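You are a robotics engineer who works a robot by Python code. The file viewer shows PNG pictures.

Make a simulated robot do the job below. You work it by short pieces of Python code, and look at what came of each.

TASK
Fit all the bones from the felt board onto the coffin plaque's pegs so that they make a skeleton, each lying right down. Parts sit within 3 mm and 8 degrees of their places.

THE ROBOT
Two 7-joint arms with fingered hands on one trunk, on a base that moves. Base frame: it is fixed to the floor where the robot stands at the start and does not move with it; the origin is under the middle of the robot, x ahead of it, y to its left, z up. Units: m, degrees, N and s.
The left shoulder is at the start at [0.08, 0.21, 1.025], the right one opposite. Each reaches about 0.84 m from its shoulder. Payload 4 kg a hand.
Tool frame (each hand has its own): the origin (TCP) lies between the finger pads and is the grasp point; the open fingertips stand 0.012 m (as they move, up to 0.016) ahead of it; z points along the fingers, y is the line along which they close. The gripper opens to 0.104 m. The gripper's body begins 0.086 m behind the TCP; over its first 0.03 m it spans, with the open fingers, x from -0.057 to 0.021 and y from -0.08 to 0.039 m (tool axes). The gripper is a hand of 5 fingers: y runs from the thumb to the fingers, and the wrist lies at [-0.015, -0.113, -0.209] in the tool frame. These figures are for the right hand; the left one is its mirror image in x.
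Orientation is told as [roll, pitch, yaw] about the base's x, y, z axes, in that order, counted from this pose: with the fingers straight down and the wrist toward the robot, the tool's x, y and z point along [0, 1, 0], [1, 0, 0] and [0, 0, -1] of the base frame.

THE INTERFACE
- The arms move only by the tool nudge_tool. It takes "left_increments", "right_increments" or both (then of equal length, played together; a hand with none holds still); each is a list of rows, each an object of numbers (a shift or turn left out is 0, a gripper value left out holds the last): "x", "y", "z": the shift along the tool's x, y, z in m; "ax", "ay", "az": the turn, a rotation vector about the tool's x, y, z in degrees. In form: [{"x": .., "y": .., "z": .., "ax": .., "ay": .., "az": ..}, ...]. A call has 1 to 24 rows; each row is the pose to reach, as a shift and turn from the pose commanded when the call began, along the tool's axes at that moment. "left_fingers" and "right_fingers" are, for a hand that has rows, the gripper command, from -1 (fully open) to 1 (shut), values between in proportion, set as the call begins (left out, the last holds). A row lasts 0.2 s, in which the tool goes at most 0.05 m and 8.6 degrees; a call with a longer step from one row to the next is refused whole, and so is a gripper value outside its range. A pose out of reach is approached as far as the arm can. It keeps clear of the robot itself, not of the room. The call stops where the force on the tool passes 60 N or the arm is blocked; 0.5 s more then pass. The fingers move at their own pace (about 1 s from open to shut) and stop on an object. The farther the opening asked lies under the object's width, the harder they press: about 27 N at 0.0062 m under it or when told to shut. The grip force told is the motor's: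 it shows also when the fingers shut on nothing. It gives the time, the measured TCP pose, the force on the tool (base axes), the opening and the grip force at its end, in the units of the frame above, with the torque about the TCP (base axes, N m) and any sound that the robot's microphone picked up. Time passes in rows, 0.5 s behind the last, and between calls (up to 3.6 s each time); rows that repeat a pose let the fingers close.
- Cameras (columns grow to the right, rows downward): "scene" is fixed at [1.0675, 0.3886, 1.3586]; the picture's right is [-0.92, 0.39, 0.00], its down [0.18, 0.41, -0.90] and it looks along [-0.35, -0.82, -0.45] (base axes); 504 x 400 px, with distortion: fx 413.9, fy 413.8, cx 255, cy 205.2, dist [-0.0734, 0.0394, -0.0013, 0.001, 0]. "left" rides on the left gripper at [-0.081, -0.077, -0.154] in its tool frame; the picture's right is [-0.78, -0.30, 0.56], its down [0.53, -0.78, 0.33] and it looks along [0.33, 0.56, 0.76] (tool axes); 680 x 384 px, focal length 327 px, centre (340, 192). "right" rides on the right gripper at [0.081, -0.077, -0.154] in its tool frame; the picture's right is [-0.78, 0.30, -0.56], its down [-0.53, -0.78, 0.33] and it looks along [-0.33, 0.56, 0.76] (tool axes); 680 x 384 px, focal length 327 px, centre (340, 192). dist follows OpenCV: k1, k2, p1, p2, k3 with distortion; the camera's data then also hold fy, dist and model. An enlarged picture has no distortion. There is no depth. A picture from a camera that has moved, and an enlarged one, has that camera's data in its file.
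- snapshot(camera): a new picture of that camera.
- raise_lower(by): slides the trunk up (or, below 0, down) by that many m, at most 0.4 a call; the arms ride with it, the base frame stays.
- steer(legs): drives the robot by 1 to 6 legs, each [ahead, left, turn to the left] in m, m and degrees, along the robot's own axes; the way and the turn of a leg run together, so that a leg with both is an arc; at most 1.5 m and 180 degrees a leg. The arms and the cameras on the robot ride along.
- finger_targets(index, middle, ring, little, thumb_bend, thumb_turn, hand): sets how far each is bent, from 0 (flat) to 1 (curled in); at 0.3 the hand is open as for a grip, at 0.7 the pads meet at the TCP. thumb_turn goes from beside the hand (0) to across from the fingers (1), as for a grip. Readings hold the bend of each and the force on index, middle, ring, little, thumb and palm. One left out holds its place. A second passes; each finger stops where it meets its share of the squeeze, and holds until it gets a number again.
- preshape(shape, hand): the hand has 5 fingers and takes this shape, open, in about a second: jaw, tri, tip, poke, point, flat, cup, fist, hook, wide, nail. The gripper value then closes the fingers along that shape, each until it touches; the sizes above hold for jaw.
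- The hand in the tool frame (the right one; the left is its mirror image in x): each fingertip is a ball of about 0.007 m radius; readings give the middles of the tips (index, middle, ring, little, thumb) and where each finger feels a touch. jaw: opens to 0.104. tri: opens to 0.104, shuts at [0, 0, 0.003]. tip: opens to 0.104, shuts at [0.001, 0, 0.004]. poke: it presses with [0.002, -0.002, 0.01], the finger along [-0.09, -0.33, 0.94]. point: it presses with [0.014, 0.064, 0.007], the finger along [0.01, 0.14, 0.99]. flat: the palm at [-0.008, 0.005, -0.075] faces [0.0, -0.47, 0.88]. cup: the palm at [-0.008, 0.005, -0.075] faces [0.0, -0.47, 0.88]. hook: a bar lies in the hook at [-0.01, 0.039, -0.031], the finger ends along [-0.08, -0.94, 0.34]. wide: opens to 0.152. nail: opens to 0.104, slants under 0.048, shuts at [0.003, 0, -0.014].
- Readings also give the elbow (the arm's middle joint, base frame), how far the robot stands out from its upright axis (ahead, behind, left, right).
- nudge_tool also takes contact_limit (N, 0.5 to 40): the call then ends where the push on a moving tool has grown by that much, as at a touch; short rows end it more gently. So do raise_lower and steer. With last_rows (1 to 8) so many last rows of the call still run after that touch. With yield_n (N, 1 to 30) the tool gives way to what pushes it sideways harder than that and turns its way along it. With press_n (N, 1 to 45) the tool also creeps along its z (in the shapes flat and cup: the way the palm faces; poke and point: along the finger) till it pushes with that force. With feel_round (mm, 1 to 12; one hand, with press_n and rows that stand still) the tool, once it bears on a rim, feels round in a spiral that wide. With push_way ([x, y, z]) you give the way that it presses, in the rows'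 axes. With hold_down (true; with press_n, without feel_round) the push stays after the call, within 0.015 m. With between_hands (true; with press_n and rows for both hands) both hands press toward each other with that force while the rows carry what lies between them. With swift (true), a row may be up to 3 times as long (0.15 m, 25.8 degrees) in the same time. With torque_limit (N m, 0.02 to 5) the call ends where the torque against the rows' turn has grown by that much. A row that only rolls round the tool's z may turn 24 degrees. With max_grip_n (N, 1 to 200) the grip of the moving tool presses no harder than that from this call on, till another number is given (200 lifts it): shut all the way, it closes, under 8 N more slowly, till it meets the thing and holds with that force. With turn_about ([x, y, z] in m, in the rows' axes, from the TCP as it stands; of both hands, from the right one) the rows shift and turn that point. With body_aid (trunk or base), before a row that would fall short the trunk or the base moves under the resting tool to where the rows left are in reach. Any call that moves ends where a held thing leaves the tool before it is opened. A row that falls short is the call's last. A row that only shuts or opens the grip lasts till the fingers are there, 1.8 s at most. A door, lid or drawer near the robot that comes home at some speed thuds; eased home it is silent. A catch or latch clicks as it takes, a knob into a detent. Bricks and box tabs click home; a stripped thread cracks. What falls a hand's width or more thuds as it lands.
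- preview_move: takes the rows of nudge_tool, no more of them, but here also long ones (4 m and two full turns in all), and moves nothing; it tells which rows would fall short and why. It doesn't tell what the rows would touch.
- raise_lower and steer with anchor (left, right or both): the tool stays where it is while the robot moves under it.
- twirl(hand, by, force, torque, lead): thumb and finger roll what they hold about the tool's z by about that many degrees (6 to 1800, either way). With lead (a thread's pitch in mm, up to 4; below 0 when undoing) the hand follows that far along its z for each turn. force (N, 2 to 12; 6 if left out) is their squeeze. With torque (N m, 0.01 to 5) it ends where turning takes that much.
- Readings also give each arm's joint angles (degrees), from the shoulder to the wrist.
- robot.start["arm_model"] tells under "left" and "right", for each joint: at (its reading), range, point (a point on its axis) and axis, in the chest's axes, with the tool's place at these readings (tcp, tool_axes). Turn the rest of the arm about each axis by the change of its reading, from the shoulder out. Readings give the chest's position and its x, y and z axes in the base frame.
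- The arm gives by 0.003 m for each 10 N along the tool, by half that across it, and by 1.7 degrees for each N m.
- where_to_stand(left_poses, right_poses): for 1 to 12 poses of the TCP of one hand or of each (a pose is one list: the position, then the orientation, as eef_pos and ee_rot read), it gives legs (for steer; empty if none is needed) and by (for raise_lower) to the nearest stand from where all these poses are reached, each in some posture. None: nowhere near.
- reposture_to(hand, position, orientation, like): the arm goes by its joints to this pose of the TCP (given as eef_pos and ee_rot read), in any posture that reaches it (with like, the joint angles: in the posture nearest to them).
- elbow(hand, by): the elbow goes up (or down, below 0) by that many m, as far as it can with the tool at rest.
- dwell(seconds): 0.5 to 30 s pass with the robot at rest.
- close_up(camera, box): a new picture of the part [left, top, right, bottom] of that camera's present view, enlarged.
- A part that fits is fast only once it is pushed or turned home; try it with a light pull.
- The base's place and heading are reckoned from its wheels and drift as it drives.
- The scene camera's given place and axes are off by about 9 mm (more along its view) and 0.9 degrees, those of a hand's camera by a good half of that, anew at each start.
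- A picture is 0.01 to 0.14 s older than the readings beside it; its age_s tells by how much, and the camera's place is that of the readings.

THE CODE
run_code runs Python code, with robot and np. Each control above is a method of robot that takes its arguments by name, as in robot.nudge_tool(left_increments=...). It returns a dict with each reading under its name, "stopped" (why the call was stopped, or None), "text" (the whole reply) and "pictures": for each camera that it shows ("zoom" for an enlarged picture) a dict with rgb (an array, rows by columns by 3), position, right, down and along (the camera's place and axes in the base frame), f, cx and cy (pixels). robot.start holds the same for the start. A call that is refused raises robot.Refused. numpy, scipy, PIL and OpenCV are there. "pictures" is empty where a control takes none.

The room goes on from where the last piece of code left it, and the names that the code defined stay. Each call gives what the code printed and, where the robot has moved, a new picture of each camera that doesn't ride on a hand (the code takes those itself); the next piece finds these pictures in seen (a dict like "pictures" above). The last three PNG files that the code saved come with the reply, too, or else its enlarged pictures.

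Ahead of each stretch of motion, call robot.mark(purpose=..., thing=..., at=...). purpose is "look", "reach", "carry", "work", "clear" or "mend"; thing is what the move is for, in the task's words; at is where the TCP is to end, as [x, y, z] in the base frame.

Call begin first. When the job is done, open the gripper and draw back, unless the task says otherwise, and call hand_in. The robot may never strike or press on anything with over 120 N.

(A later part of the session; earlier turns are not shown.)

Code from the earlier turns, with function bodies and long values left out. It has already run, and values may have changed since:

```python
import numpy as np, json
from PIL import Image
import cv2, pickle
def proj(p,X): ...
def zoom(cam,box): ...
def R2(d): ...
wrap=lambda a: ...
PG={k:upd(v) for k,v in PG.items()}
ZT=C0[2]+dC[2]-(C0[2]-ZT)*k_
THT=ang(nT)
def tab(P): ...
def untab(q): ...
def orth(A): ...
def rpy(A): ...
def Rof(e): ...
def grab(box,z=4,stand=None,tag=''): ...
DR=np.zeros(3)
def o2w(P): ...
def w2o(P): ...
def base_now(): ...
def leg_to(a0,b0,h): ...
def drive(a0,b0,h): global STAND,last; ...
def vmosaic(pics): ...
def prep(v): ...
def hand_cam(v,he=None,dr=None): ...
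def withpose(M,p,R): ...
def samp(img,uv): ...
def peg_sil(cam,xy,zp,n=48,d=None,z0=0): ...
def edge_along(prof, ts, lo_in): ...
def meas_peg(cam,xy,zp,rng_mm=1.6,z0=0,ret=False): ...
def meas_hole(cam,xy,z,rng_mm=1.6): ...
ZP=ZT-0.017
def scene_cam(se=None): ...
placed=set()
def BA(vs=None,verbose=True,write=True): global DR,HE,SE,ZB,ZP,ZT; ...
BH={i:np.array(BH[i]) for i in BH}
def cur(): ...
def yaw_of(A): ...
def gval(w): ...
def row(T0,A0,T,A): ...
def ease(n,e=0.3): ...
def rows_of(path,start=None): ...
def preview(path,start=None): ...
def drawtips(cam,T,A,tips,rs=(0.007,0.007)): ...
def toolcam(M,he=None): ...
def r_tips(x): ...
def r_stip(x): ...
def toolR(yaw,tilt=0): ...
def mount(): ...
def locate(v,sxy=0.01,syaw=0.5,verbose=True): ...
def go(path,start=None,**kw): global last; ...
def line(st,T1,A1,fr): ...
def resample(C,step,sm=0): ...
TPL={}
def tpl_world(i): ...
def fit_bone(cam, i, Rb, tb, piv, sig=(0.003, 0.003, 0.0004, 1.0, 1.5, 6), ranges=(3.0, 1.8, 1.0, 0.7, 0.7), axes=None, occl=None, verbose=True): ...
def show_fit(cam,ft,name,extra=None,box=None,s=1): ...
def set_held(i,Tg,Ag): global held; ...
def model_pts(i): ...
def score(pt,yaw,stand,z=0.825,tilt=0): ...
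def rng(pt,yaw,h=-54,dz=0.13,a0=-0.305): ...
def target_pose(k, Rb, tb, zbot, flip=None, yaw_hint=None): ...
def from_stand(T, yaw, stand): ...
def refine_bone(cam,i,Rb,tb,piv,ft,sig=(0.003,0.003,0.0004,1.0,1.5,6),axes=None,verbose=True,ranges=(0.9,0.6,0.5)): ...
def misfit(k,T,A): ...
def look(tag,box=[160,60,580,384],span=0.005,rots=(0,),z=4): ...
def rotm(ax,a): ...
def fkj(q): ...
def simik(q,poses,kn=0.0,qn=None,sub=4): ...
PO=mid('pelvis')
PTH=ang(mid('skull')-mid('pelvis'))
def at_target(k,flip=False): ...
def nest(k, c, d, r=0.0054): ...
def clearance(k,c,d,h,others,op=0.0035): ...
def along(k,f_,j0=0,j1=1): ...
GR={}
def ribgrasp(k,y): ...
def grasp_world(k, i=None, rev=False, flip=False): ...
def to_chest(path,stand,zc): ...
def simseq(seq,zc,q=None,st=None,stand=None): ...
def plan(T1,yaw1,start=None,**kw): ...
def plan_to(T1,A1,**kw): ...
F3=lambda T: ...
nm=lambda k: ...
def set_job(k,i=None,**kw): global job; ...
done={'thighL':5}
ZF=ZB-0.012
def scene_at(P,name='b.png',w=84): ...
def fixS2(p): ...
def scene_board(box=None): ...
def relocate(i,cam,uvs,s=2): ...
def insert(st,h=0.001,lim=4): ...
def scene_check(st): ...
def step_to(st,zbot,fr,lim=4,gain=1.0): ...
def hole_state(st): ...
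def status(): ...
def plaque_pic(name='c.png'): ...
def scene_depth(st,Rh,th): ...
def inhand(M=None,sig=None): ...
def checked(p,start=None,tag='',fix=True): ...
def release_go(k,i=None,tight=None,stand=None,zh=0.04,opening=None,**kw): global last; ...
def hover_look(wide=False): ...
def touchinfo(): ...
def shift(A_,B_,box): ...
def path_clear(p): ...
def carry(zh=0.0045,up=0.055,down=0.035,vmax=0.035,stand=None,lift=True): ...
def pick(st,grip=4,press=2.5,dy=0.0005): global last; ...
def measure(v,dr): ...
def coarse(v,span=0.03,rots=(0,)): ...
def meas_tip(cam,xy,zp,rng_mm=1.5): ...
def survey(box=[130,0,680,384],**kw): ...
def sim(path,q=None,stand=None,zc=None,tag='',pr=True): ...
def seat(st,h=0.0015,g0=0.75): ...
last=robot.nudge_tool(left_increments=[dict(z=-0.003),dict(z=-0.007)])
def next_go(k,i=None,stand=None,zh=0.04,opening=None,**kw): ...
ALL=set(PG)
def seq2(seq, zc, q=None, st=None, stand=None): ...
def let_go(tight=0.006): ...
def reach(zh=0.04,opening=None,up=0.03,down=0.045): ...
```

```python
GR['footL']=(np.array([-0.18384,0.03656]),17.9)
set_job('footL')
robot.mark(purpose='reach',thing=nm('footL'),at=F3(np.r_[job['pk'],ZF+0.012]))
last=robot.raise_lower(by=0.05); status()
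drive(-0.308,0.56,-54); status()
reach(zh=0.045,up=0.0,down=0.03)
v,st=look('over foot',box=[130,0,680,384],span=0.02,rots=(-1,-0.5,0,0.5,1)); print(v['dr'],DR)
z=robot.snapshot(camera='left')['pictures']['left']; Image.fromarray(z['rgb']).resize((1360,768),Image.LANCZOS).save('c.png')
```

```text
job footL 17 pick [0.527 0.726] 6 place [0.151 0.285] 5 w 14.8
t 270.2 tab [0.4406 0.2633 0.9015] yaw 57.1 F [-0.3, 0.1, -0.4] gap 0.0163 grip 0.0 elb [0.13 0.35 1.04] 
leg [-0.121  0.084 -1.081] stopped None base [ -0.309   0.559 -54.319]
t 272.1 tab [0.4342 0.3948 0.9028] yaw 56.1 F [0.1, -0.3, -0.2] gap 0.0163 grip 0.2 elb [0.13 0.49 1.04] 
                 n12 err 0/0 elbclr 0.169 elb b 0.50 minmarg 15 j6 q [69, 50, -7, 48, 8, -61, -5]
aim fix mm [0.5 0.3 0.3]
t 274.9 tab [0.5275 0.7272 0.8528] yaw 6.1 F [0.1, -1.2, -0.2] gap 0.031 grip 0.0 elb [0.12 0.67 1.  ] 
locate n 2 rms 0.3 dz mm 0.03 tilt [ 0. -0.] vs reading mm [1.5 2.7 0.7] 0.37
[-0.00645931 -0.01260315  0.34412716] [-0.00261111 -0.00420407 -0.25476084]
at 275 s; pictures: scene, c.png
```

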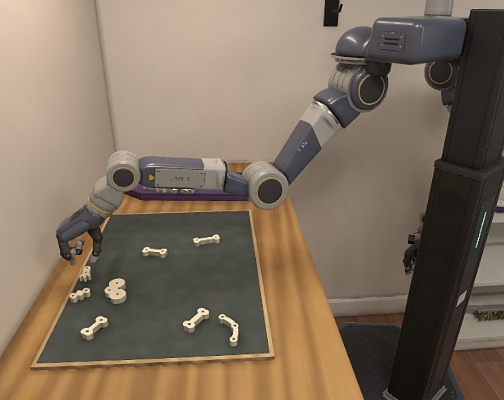

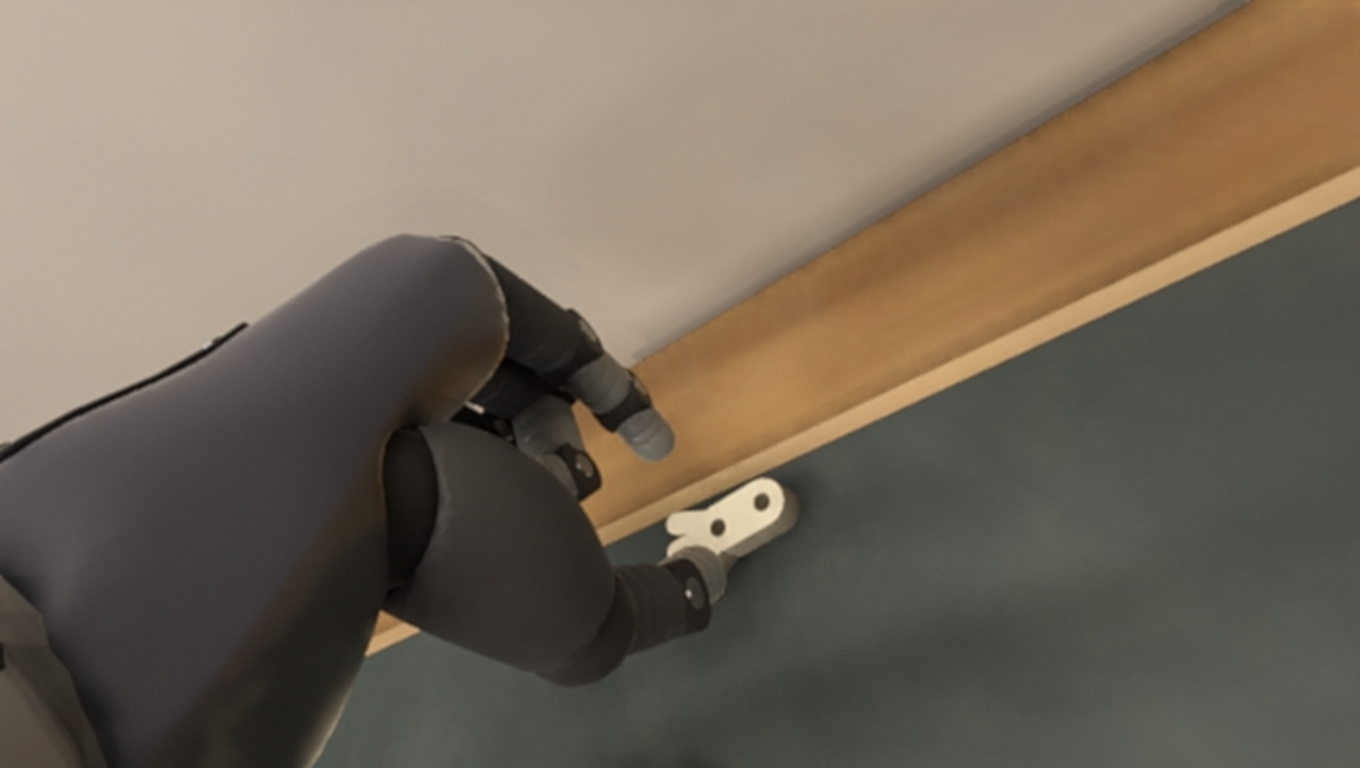

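```python
def shift_DR(st):
    # keep the heading, take the shift from this view
    global DR
    T_,_=cur(); DR=np.r_[DR[:2]+(st[0]-T_)[:2],DR[2]]
v,st=hover_look(); print((st[0]-cur()[0])*1000)
z=zoom('left',[290,190,450,300]); p_,Rc_=hand_cam(v); pm,Rm=mount(); zc_=withpose(z,st[0]+st[1]@pm,st[1]@Rm)
im=z['rgb'].copy()
for a_ in (0.545,0.55,0.555,0.56,0.565):
    P=np.array([np.r_[untab([a_,b_]),ZF] for b_ in (0.65,0.80)]); uv=proj(zc_,P); cv2.line(im,tuple(np.int32(uv[0])),tuple(np.int32(uv[1])),(255,0,0) if a_==0.55 else (0,255,255),1)
Image.fromarray(im).resize((im.shape[1]*2,im.shape[0]*2),Image.LANCZOS).save('a.png')
scene_at(np.r_[job['pk'],ZF+0.02],'b.png',w=70)
```

```text
refit 17 n 243 good 240 [78 55 48 59] rms 0.08 d mm [-1.44 -3.03 -0.03] deg [-0.01 -0.03 -0.04] off [-0.05 -0.05]
to go (tool mm) [-4.1 -2.3 31.3]
[1.71771868 2.77095342 0.33607782]
at 275 s; pictures: d.png, a.png, b.png
```

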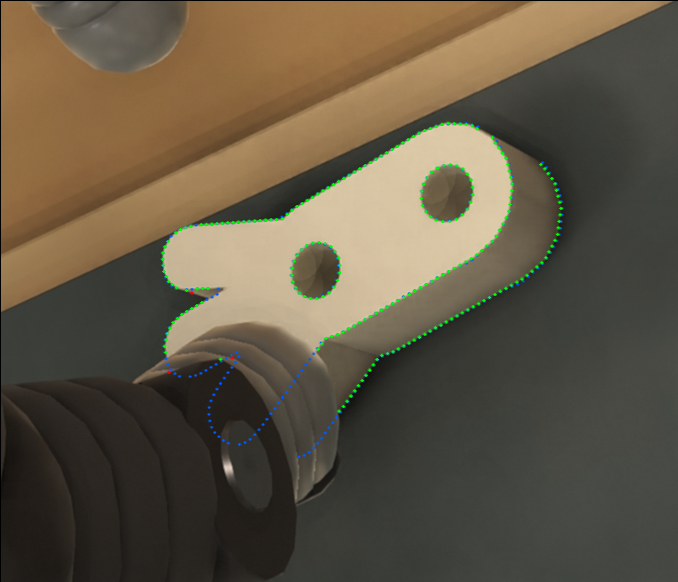

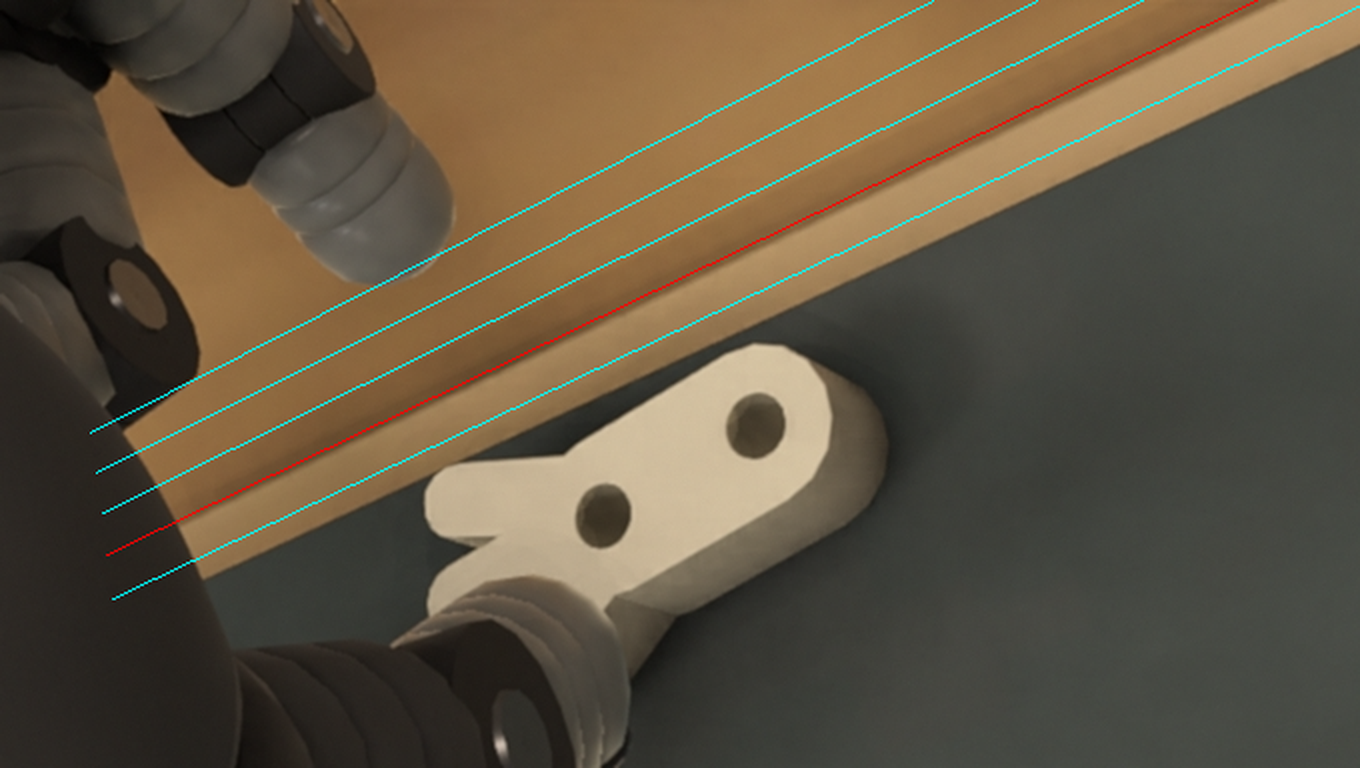

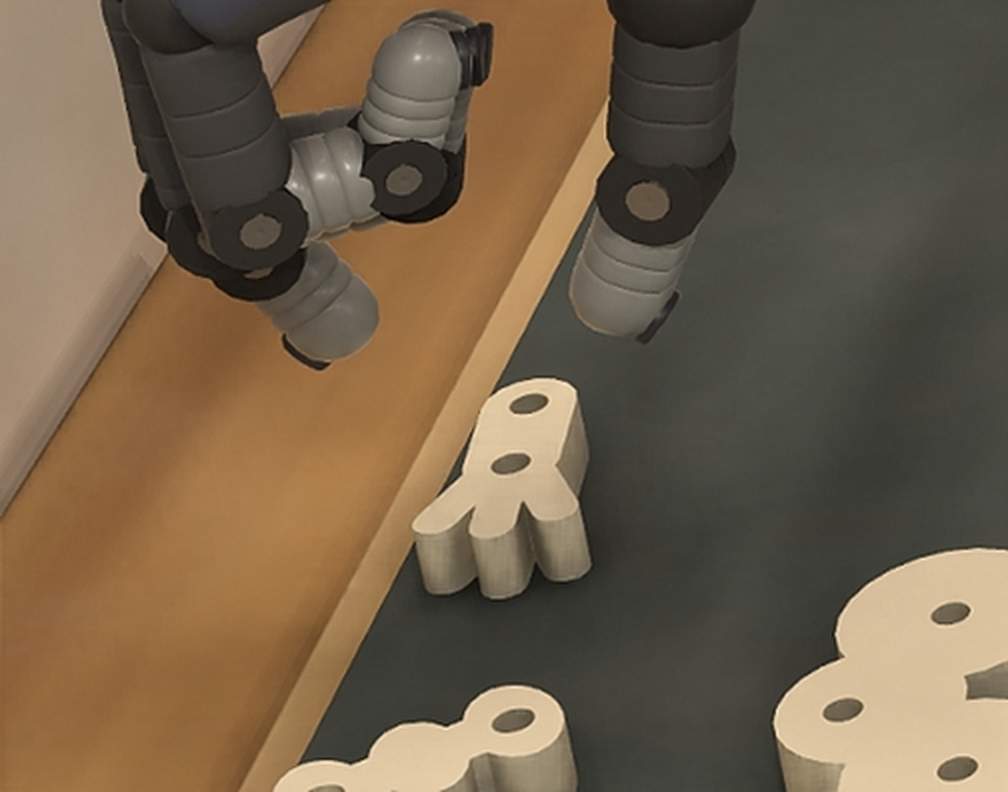

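```python
shift_DR(st)
def pick(st,grip=4,press=2.5,dy=0.0005,opening=None):
    global last
    zf=job.get('zf',ZF); Ag=toolR(job['py']); Tg=np.r_[job['pk'],zf+0.0125]+Ag[:,1]*dy
    kw=dict(left_fingers=gval(opening)) if opening else {}
    go(line(st,Tg+[0,0,0.001],Ag,[(.6,.2),(1,.6),(1,.9),(1,1)]),start=st,**kw)
    if max(last['left_finger forces'])>4 or last['stopped']: touchinfo(); raise RuntimeError('early touch')
    if max(last['left_finger forces'])<1.2:
        last=robot.nudge_tool(left_increments=[{}]*3,press_n=press); status()
    touchinfo()
    if cur()[0][2]>Tg[2]+0.003: raise RuntimeError('high')
    last=robot.nudge_tool(left_increments=[{}],left_fingers=1,max_grip_n=grip,press_n=press); status(); touchinfo()
    set_held(job['i'],np.r_[Tg[:2],ZF+0.0125],Ag); held['box']=job.get('box',[280,185,420,300])
    tc,f=inhand(); show_fit(tc,f,'d.png')
    if f['good'].sum()<80 or abs(np.degrees(f['x'][3]))>2.4: raise RuntimeError('check grip')
    return tc,f
tc,f=pick(st,dy=-0.0005,opening=job['w']+0.008)
scene_at(np.r_[job['pk'],ZF+0.02],'b.png',w=70)
```

```text
t 276.2 tab [0.5273 0.7258 0.8231] yaw 6.3 F [-0.4, -0.8, 0.8] gap 0.0229 grip 0.0 elb [0.11 0.67 0.99] 
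t 277.0 tab [0.5277 0.7266 0.8218] yaw 6.4 F [-0.3, -0.2, 2.1] gap 0.022 grip 0.0 elb [0.11 0.68 0.99] 
  forces [0.0, 0.0, 0.0, 0.0, 1.8, 0.1] touch ['left_touch: [-, -, -, -, [-0.0033, -0.0224, 0.0127]]'] tips [-0.0008, 0.0196, 0.0043] [-0.0001, -0.0185, 0.0025]
t 278.1 tab [0.5271 0.7268 0.8218] yaw 6.3 F [-1.4, 0.4, 1.7] gap 0.0086 grip 3.7 elb [0.11 0.68 0.99] 
  forces [4.4, 0.1, 0.0, 0.0, 6.9, 0.1] touch ['left_touch: [[-0.0012, 0.006, 0.004], -, -, -, [-0.0006, -0.0103, 0.0077]]'] tips [-0.0013, 0.0106, 0.0045] [-0.0004, -0.0134, 0.0034]
refit 17 n 149 good 145 [47 30 48 20] rms 0.068 d mm [ 0.18 -1.47  0.13] deg [-1.14 -0.19  1.5 ] off [-0.06 -0.07]
at 278 s; pictures: scene, d.png, b.png
```

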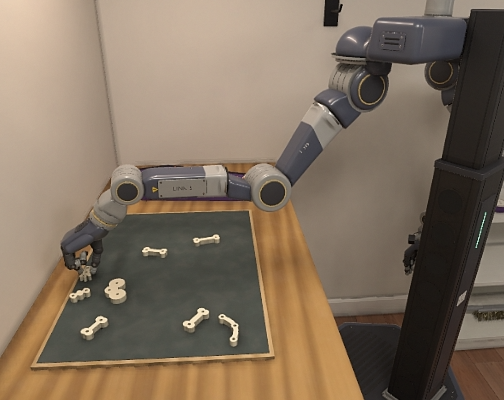

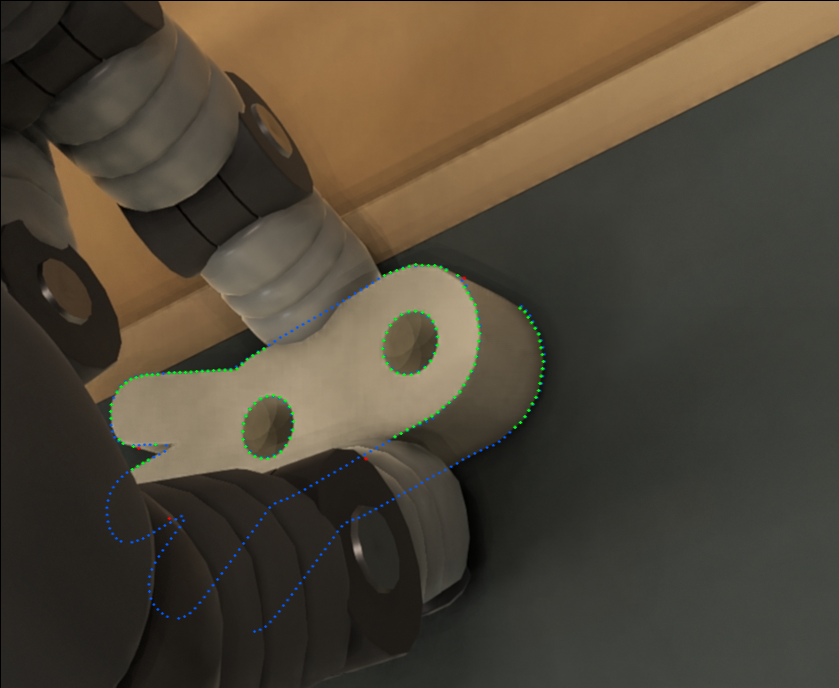

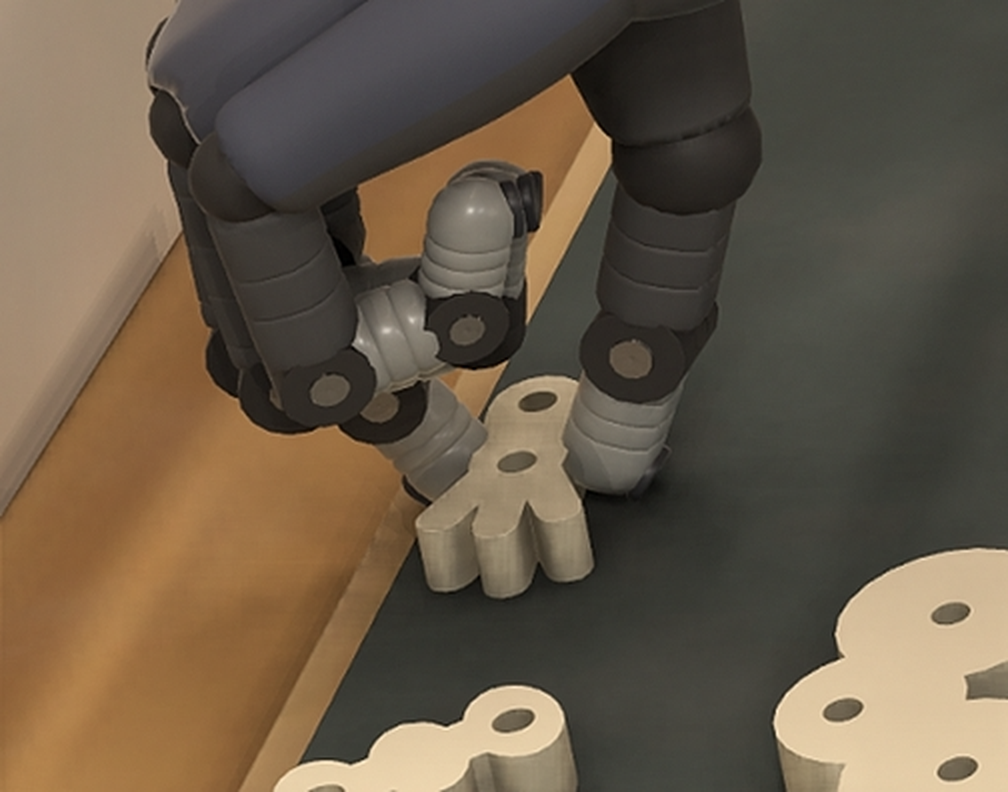

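```python
carry(vmax=0.03); touchinfo(); v,st=survey(span=0.007,rots=(-0.5,0,0.5)); scene_check(st); print(v['dr'],DR)
```

```text
clear over pegs 24.5
                 n26 err 0/0 elbclr 0.105 elb b 0.55 minmarg 6 j6 q [11, 25, -34, 93, -25, -106, 73]
aim fix mm [1.1 0.8 2.6]
t 285.1 tab [0.1521 0.2848 0.8534] yaw 5.7 F [-0.3, -0.1, -1.0] gap 0.01 grip 4.2 elb [-0.01  0.55  0.92] 
  forces [4.3, 0.1, 0.0, 0.0, 4.4, 0.0] touch ['left_touch: [[-0.0011, 0.0072, 0.0036], -, -, -, [0.0006, -0.0085, 0.0033]]'] tips [-0.0013, 0.0106, 0.0045] [0.0003, -0.0133, 0.0034]
locate n 15 rms 1.14 dz mm 0.54 tilt [-0.02  0.02] vs reading mm [ 0.7 -0.9 -0.2] 0.15
refit 17 n 168 good 162 [61 23 48 30] rms 0.066 d mm [ 0.11 -1.15  0.08] deg [ 0.77 -0.46  1.84] off [-0.04 -0.07]
scene depth mm -0.36 q 2.74
refit 17 n 168 good 162 [61 23 48 30] rms 0.068 d mm [ 0.11 -1.13  0.1 ] deg [ 0.74 -0.54  1.88] off [-0.06 -0.07]
hole-peg mm (a,b) [[1.25, -0.66], [1.57, -0.6]] above tips [4.9 4.8]
[-0.00151535 -0.00308739 -0.11743465] [-0.0008934  -0.00143312 -0.25476084]
at 285 s; pictures: scene, a.png, b.png
```

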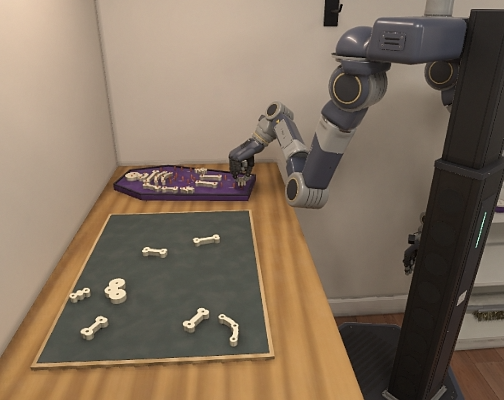

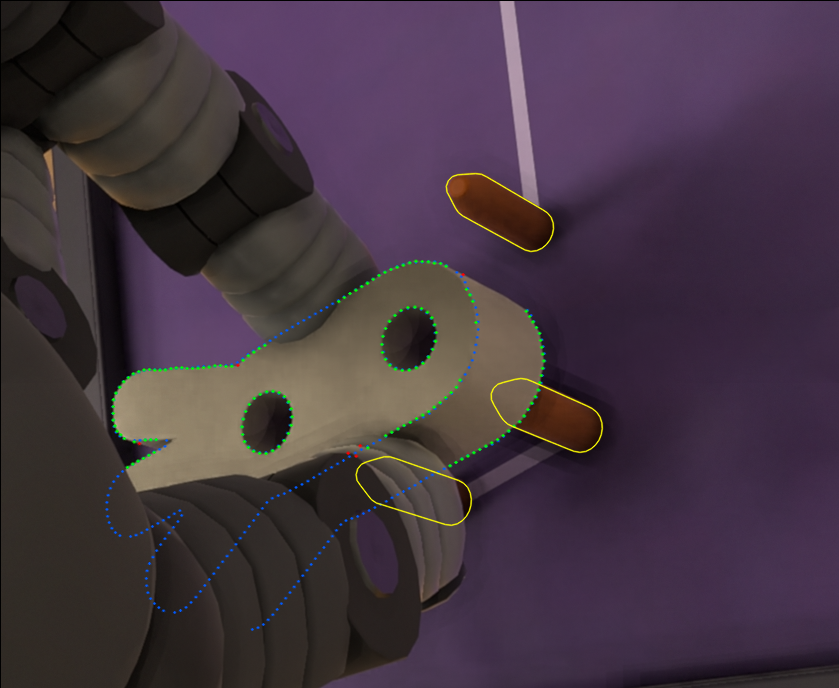

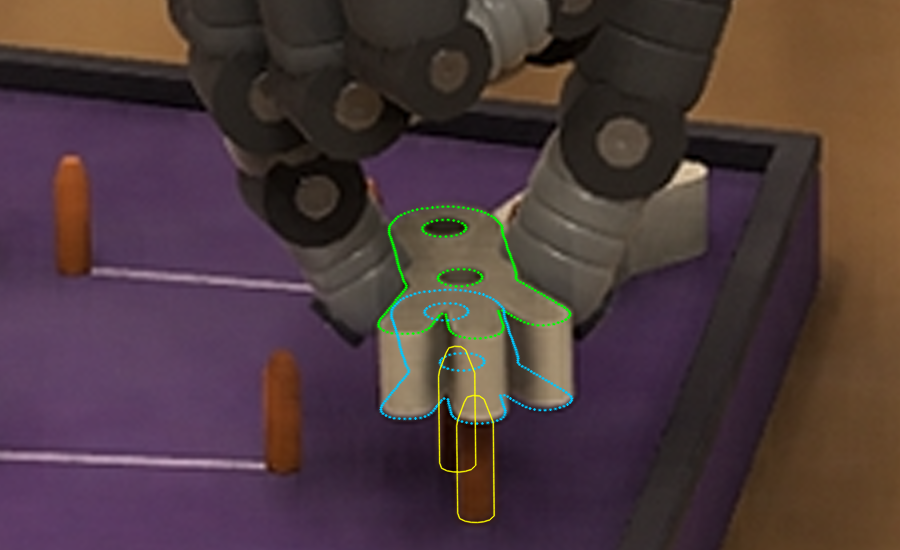

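```python
DR=v['dr']; v,st=seat(st,h=0.003); scene_check(st)
```

```text
t 286.2 tab [0.1529 0.2863 0.8481] yaw 6.4 F [-0.6, 0.0, -0.4] gap 0.0101 grip 4.3 elb [-0.01  0.55  0.92] 
locate n 20 rms 1.18 dz mm -0.67 tilt [ 0.16 -0.08] vs reading mm [-0.7 -0.2  1.1] -0.12
refit 17 n 171 good 162 [62 22 48 30] rms 0.063 d mm [-0.39 -1.06  0.09] deg [ 0.96 -0.82 -1.16] off [-0.06 -0.07]
scene depth mm -0.27 q 2.56
hole-peg mm (a,b) [[1.43, 0.68], [0.71, 0.64]] above tips [0.9 0.8]
err mm [0.91 1.14 0.53] deg [0.03 0.18 0.63]
t 286.9 tab [0.1499 0.2862 0.8476] yaw 4.5 F [-0.2, -0.8, -0.3] gap 0.0085 grip 4.3 elb [-0.01  0.55  0.92] 
locate n 20 rms 1.25 dz mm -0.18 tilt [ 0.25 -0.08] vs reading mm [-0.1 -1.6  0.8] -0.1
refit 17 n 164 good 163 [63 22 48 30] rms 0.073 d mm [-0.33 -1.38  0.14] deg [-0.65 -0.67  0.06] off [-0.07 -0.06]
scene depth mm 0.26 q 2.67
hole-peg mm (a,b) [[-1.26, -0.48], [-1.06, -0.43]] above tips [0.  0.1]
err mm [-0.99 -0.53 -0.2 ] deg [ 0.33  0.05 -0.53]
t 288.0 tab [0.1529 0.2846 0.847 ] yaw 4.9 F [-0.8, 0.1, 0.2] gap 0.0085 grip 4.9 elb [-0.01  0.56  0.92] 
locate n 19 rms 1.18 dz mm -0.34 tilt [ 0.24 -0.11] vs reading mm [-1.   0.9  1.1] -0.13
refit 17 n 163 good 162 [62 22 48 30] rms 0.072 d mm [-0.33 -1.37  0.13] deg [-0.74 -0.71  0.07] off [-0.07 -0.06]
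scene depth mm 0.21 q 2.7
hole-peg mm (a,b) [[0.0, -0.05], [0.1, -0.01]] above tips [-0.2 -0.2]
err mm [-0.05 -0.05  0.02] deg [-0.43  0.04  0.33]
t 289.4 tab [0.1532 0.2871 0.8347] yaw 5.4 F [-1.2, -0.1, 0.7] gap 0.0084 grip 4.3 elb [-0.01  0.56  0.92] 
locate n 16 rms 1.06 dz mm -0.65 tilt [ 0.02 -0.11] vs reading mm [-1.6 -1.   0. ] -0.17
refit 17 n 165 good 164 [63 29 48 24] rms 0.068 d mm [-0.52 -1.46  0.12] deg [-0.9  -1.15  0.1 ] off [-0.06 -0.08]
scene depth mm 0.24 q 2.68
hole-peg mm (a,b) [[0.17, 0.26], [0.14, 0.29]] above tips [-13.5 -13.6]
err mm [0.21 0.53 0.4 ] deg [ 0.06  0.02 -0.12]
at 289 s; pictures: scene, a.png, b.png
```

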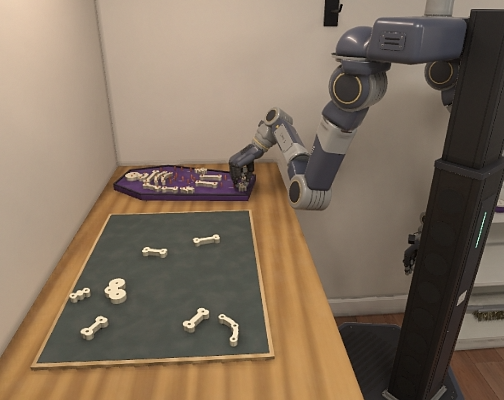

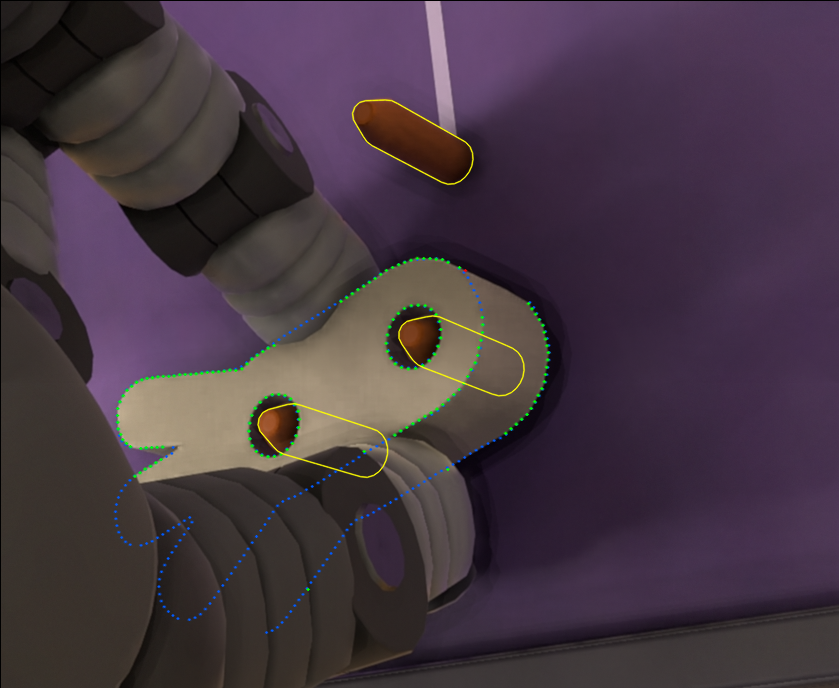

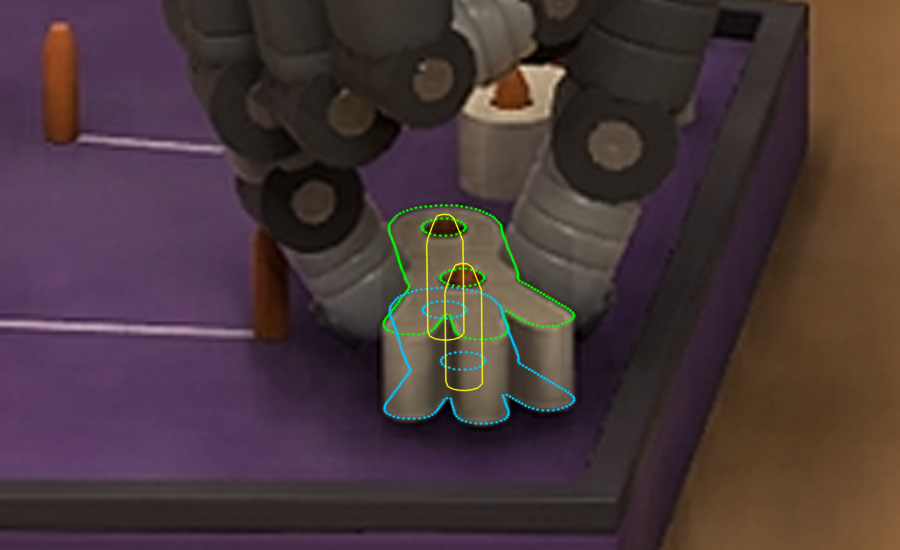

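```python
release_go('pelvis',tight=0.006,zh=0.042)
v,st=hover_look(); plaque_pic()
R_,t_=tpl_world(16); P_=TPL[16]['P']@R_.T+t_
m_=np.zeros((600,600),np.uint8); cv2.fillPoly(m_,[np.int32((P_-job['pk'])*5000+300)],1); yy,xx=np.nonzero(m_); com=(np.array([xx.mean(),yy.mean()])-300)/5000
print('CoM in tool mm',np.round(toolR(job['py'])[:2,:2].T@com*1000,1),'area',m_.sum()/25)
```

```text
job pelvis 16 pick [0.442 0.798] 104 place [0.322 0.208] -103 w 74.1
                 n22 err 0/0 elbclr 0.109 elb b 0.55 minmarg 0 j6 q [59, 60, 3, 31, -41, -95, 95]
aim fix mm [0.1 2.3 3. ]
t 291.4 tab [0.1512 0.2867 0.851 ] yaw 5.4 F [0.4, 0.3, 0.7] gap 0.0183 grip 0.0 elb [-0.01  0.56  0.92] 
                 n18 err 0/0 elbclr 0.109 elb b 0.55 minmarg 0 j6 q [59, 60, 3, 31, -41, -95, 95]
aim fix mm [-2.1  2.   2.7]
t 295.9 tab [0.4429 0.798  0.849 ] yaw 103.4 F [0.1, 0.2, -0.8] gap 0.085 grip 0.1 elb [0.16 0.64 1.03] 
refit 16 n 375 good 366 [156 110  72  28] rms 0.071 d mm [ 1.03  0.24 -0.1 ] deg [-0.13  0.02  0.03] off [-0.06  0.02]
to go (tool mm) [-0.7  1.3 27.9]
CoM in tool mm [-2.6 -0.1] area 2230.2
at 296 s; pictures: scene, d.png, c.png
```

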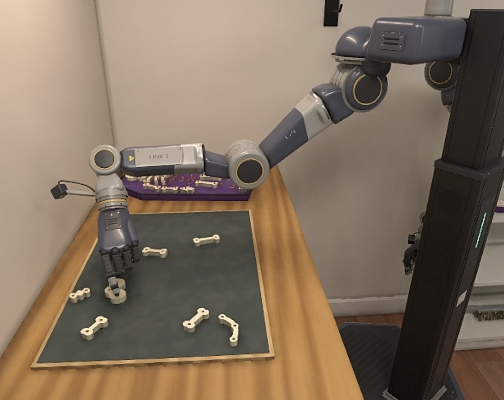

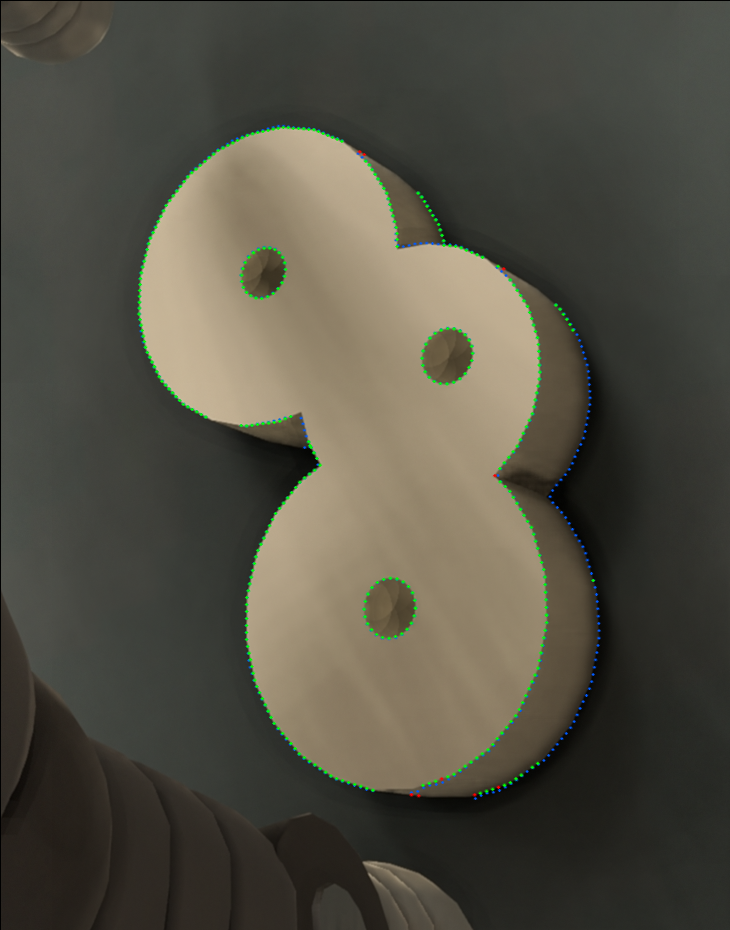

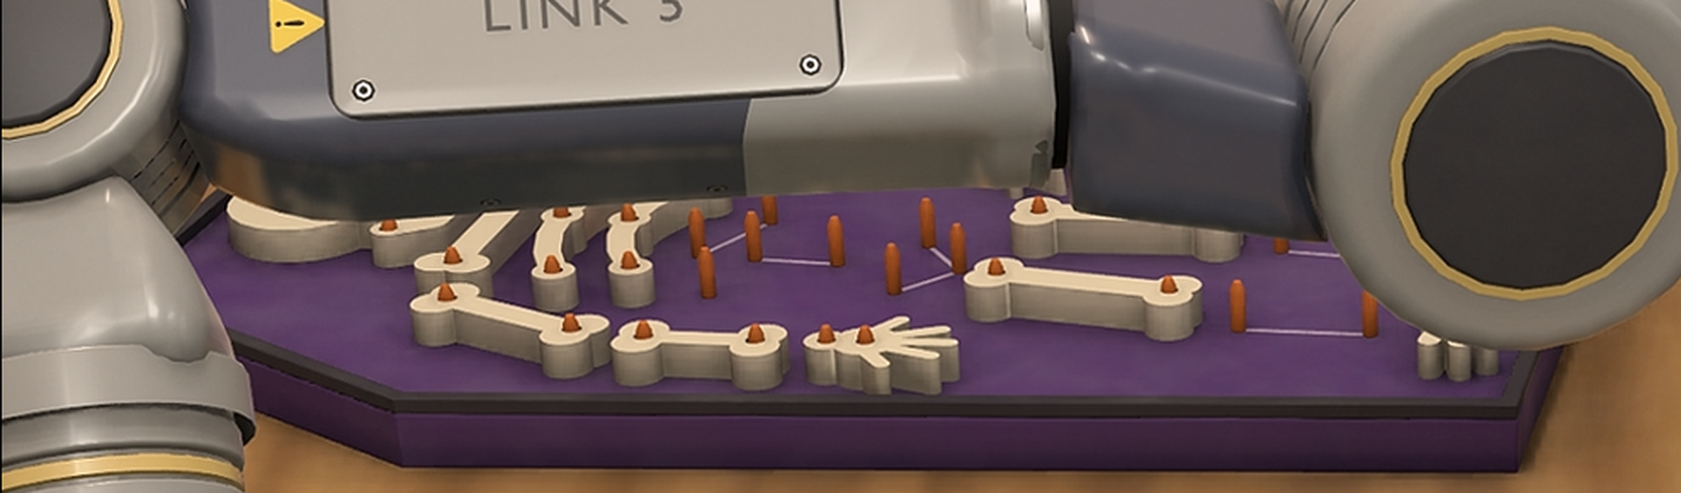

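```python
tp=np.array(last['left_fingertips']); print(tp[[0,4]])
# line of the two tips when shut on 74 mm: about the same skew as now
skew=np.degrees(np.arctan2(tp[0,0]-tp[4,0],tp[0,1]-tp[4,1])); xm=(tp[0,0]+tp[4,0])/2; print(skew,xm)
A_=toolR(job['py']); print('holes in tool',np.round((BH[16]-job['pk'])@A_[:2,:2]*1000,1))
```

```text
[[ 0.0002  0.0508  0.004 ]
 [-0.0006 -0.0525  0.0025]]
0.4437144944220096 -0.00019999999999999998
holes in tool [[  0.  -20. ]
 [-16.    0. ]
 [ -0.   20.1]]
at 296 s; pictures: none, as the robot has not moved
```

```python
job['pk']=job['pk']-A_[:2,0]*0.001; job['box']=[270,135,430,370]
tc,f=pick(st,grip=5,dy=0.0008)
scene_at(np.r_[job['pk'],ZF+0.02],'b.png',w=80)
```

```text
t 297.0 tab [0.4428 0.8007 0.8245] yaw 103.7 F [0.0, -0.3, -0.4] gap 0.085 grip 0.1 elb [0.15 0.65 1.03] 
t 297.9 tab [0.4428 0.7996 0.8224] yaw 103.7 F [-0.1, -0.1, -0.3] gap 0.085 grip 0.1 elb [0.16 0.65 1.04] 
  forces [0.0, 0.1, 0.1, 0.0, 0.0, 0.0] touch [] tips [0.0002, 0.0508, 0.004] [-0.0006, -0.0525, 0.0025]
t 299.6 tab [0.4428 0.801  0.8221] yaw 103.7 F [0.8, -0.4, 3.1] gap 0.0678 grip 4.9 elb [0.16 0.64 1.04] 
  forces [5.1, 0.0, 0.0, 0.1, 5.4, 0.1] touch ['left_touch: [[-0.0001, 0.0358, 0.0042], -, -, -, [0.0009, -0.0377, 0.0031]]'] tips [0.0004, 0.0404, 0.0044] [-0.0001, -0.0443, 0.0037]
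refit 16 n 321 good 313 [120 100  65  28] rms 0.049 d mm [-0.4  -0.4   0.16] deg [-0.12  0.07  0.44] off [-0.01  0.01]
at 300 s; pictures: scene, d.png, b.png
```

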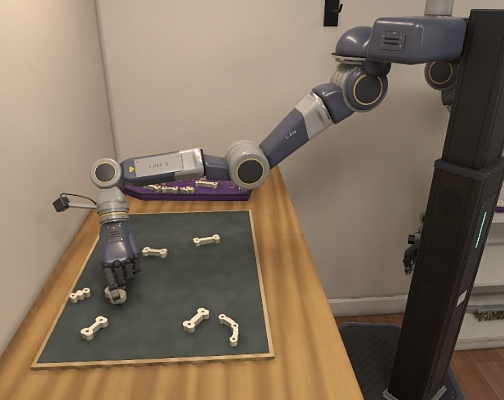

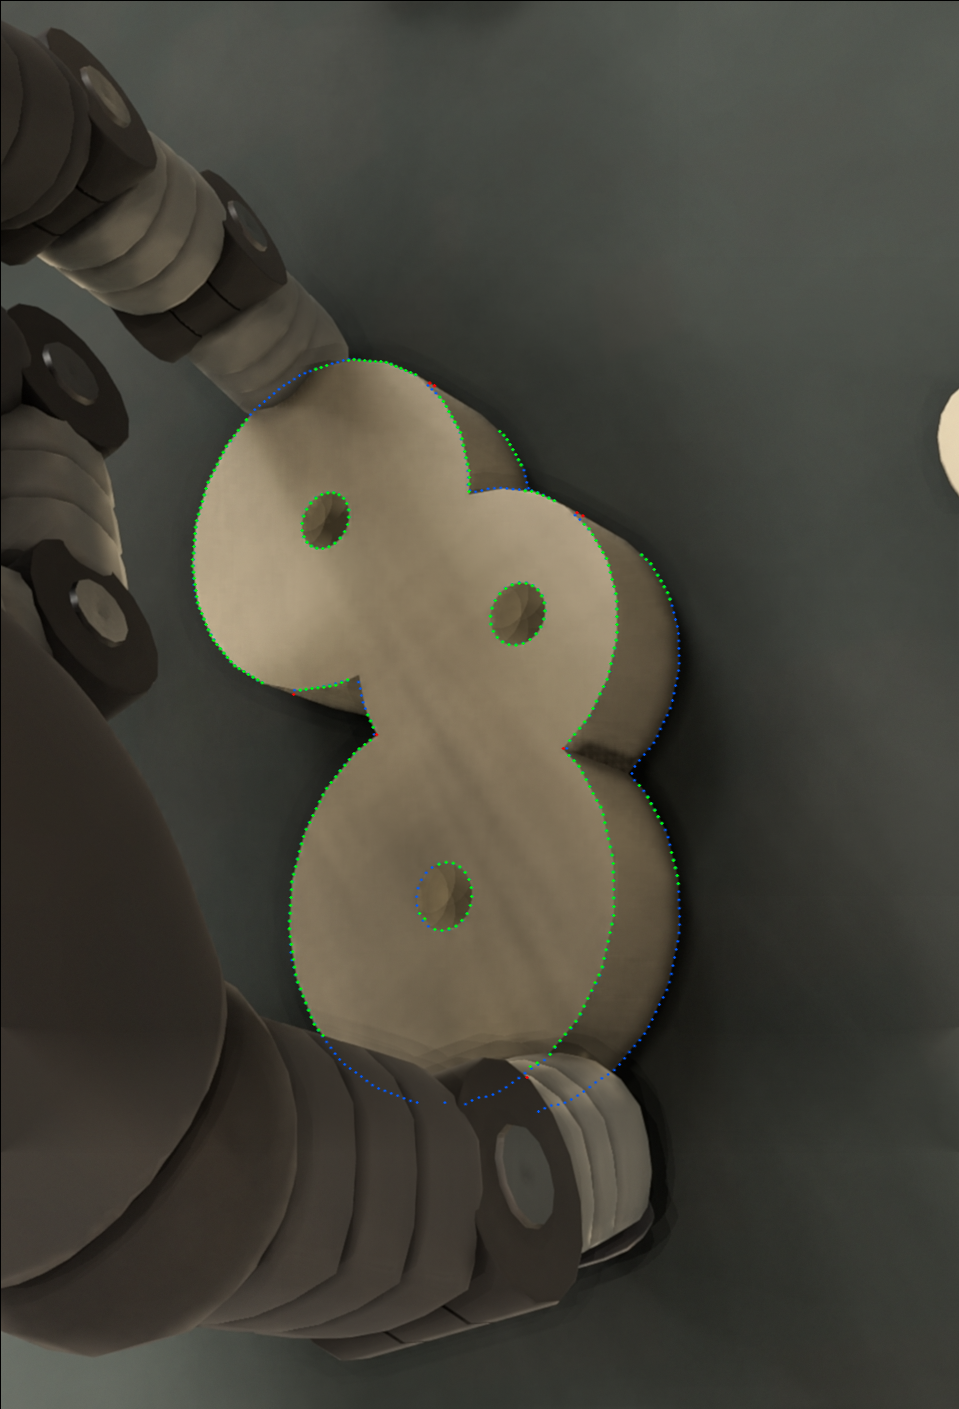

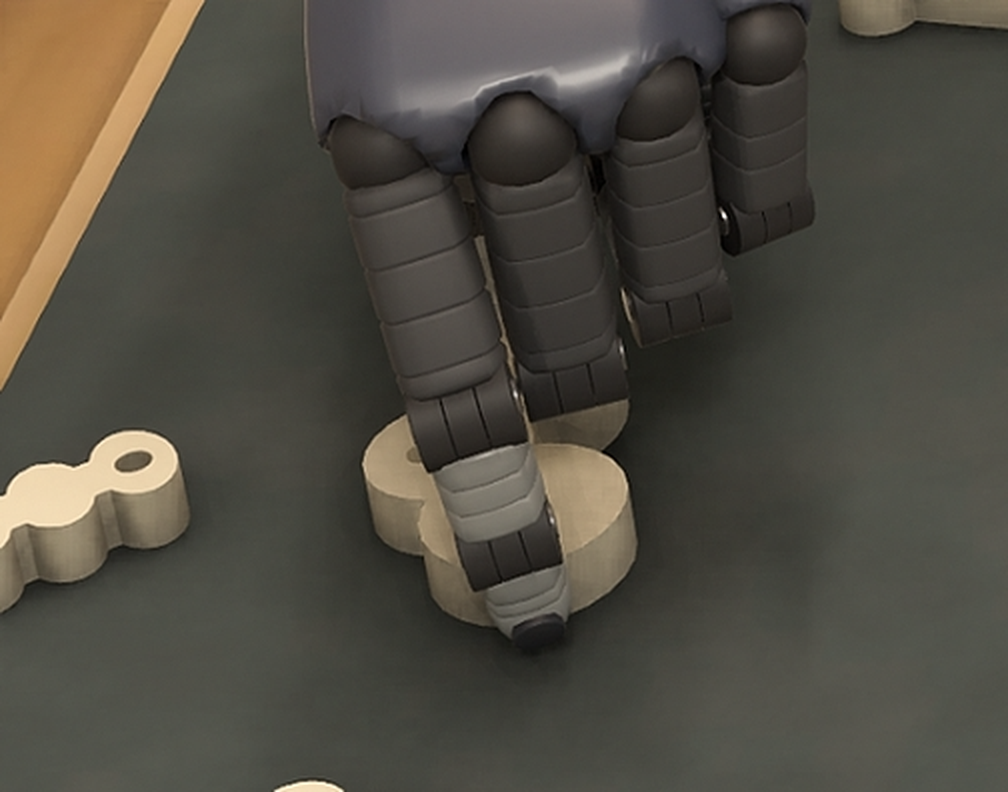

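```python
carry(vmax=0.03); touchinfo(); v,st=survey(); scene_check(st)
```

```text
clear over pegs 26.0
                 n33 err 0/0 elbclr 0.120 elb b 0.51 minmarg 18 j6 q [27, 59, -22, 34, 53, -74, -67]
left hand would fall short: row 14, 15, 16, 17 (row 14: joint 4 at its end (1 is at the shoulder); short by 0.028 m and 198.0 degrees; another posture of the arm reaches the last pose; with body_aid the robot looks for a place from which the rows are in reach)
left fingertips at the last pose, as now bent (base frame): [[0.731, -0.93, 0.847], [0.761, -0.895, 0.906], [0.777, -0.9, 0.912], [0.788, -0.905, 0.918], [0.774, -0.857, 0.847]]
Traceback (most recent call last):
  File "code114", line 1, in <module>
    carry(vmax=0.03); touchinfo(); v,st=survey(); scene_check(st)
    ~~~~~^^^^^^^^^^^
  File "code67", line 21, in carry
    go(checked(p))
       ~~~~~~~^^^
  File "code58", line 6, in checked
    if 'every row is in reach' not in r['text']: print(r['text']); raise RuntimeError('short')
                                                                   ^^^^^^^^^^^^^^^^^^^^^^^^^^^
RuntimeError: short
at 300 s; pictures: scene
```

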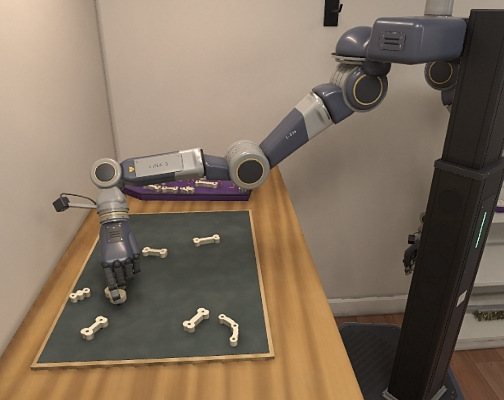

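```python
_rows_of=rows_of
def rows_of(path,start=None):
    R=_rows_of(path,start); pv=np.zeros(3)
    for r in R:
        w=np.array([r.get('ax',0),r.get('ay',0),r.get('az',0)],float); n=np.linalg.norm(w)
        if n>90:
            w2=w*(n-360)/n
            if np.linalg.norm(w2-pv)<np.linalg.norm(w-pv): w=w2; r['ax'],r['ay'],r['az']=[float(x) for x in w]
        pv=w
    return R
carry(vmax=0.03); touchinfo(); v,st=survey(); scene_check(st)
```

```text
clear over pegs 26.0
                 n33 err 0/0 elbclr 0.120 elb b 0.51 minmarg 18 j6 q [27, 59, -22, 34, 53, -74, -67]
aim fix mm [-0.2  0.3  2.2]
t 307.6 tab [0.323  0.2082 0.8517] yaw -102.1 F [-0.7, 0.0, 0.2] gap 0.0675 grip 5.1 elb [0.13 0.51 1.03] 
  forces [5.5, 0.0, 0.0, 0.1, 5.4, 0.0] touch ['left_touch: [[0.0, 0.0353, 0.0038], -, -, -, [0.001, -0.0376, 0.0029]]'] tips [0.0004, 0.0404, 0.0044] [-0.0002, -0.0436, 0.0024]
locate n 12 rms 0.91 dz mm 0.06 tilt [-0.06  0.02] vs reading mm [-1.6  0.   2. ] -0.11
refit 16 n 358 good 350 [125  69  72  84] rms 0.063 d mm [-0.77 -0.24  0.51] deg [0.16 0.01 0.4 ] off [-0.04  0.03]
scene depth mm 0.78 q 1.87
refit 16 n 352 good 346 [124  68  72  82] rms 0.049 d mm [-1.   -0.5   0.04] deg [-0.1  -0.04  0.5 ] off [0.03 0.02]
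hole-peg mm (a,b) [[0.14, 0.08], [0.13, -0.07], [0.2, -0.1]] above tips [4.1 4.2 4.2]
at 308 s; pictures: scene, a.png, b.png
```

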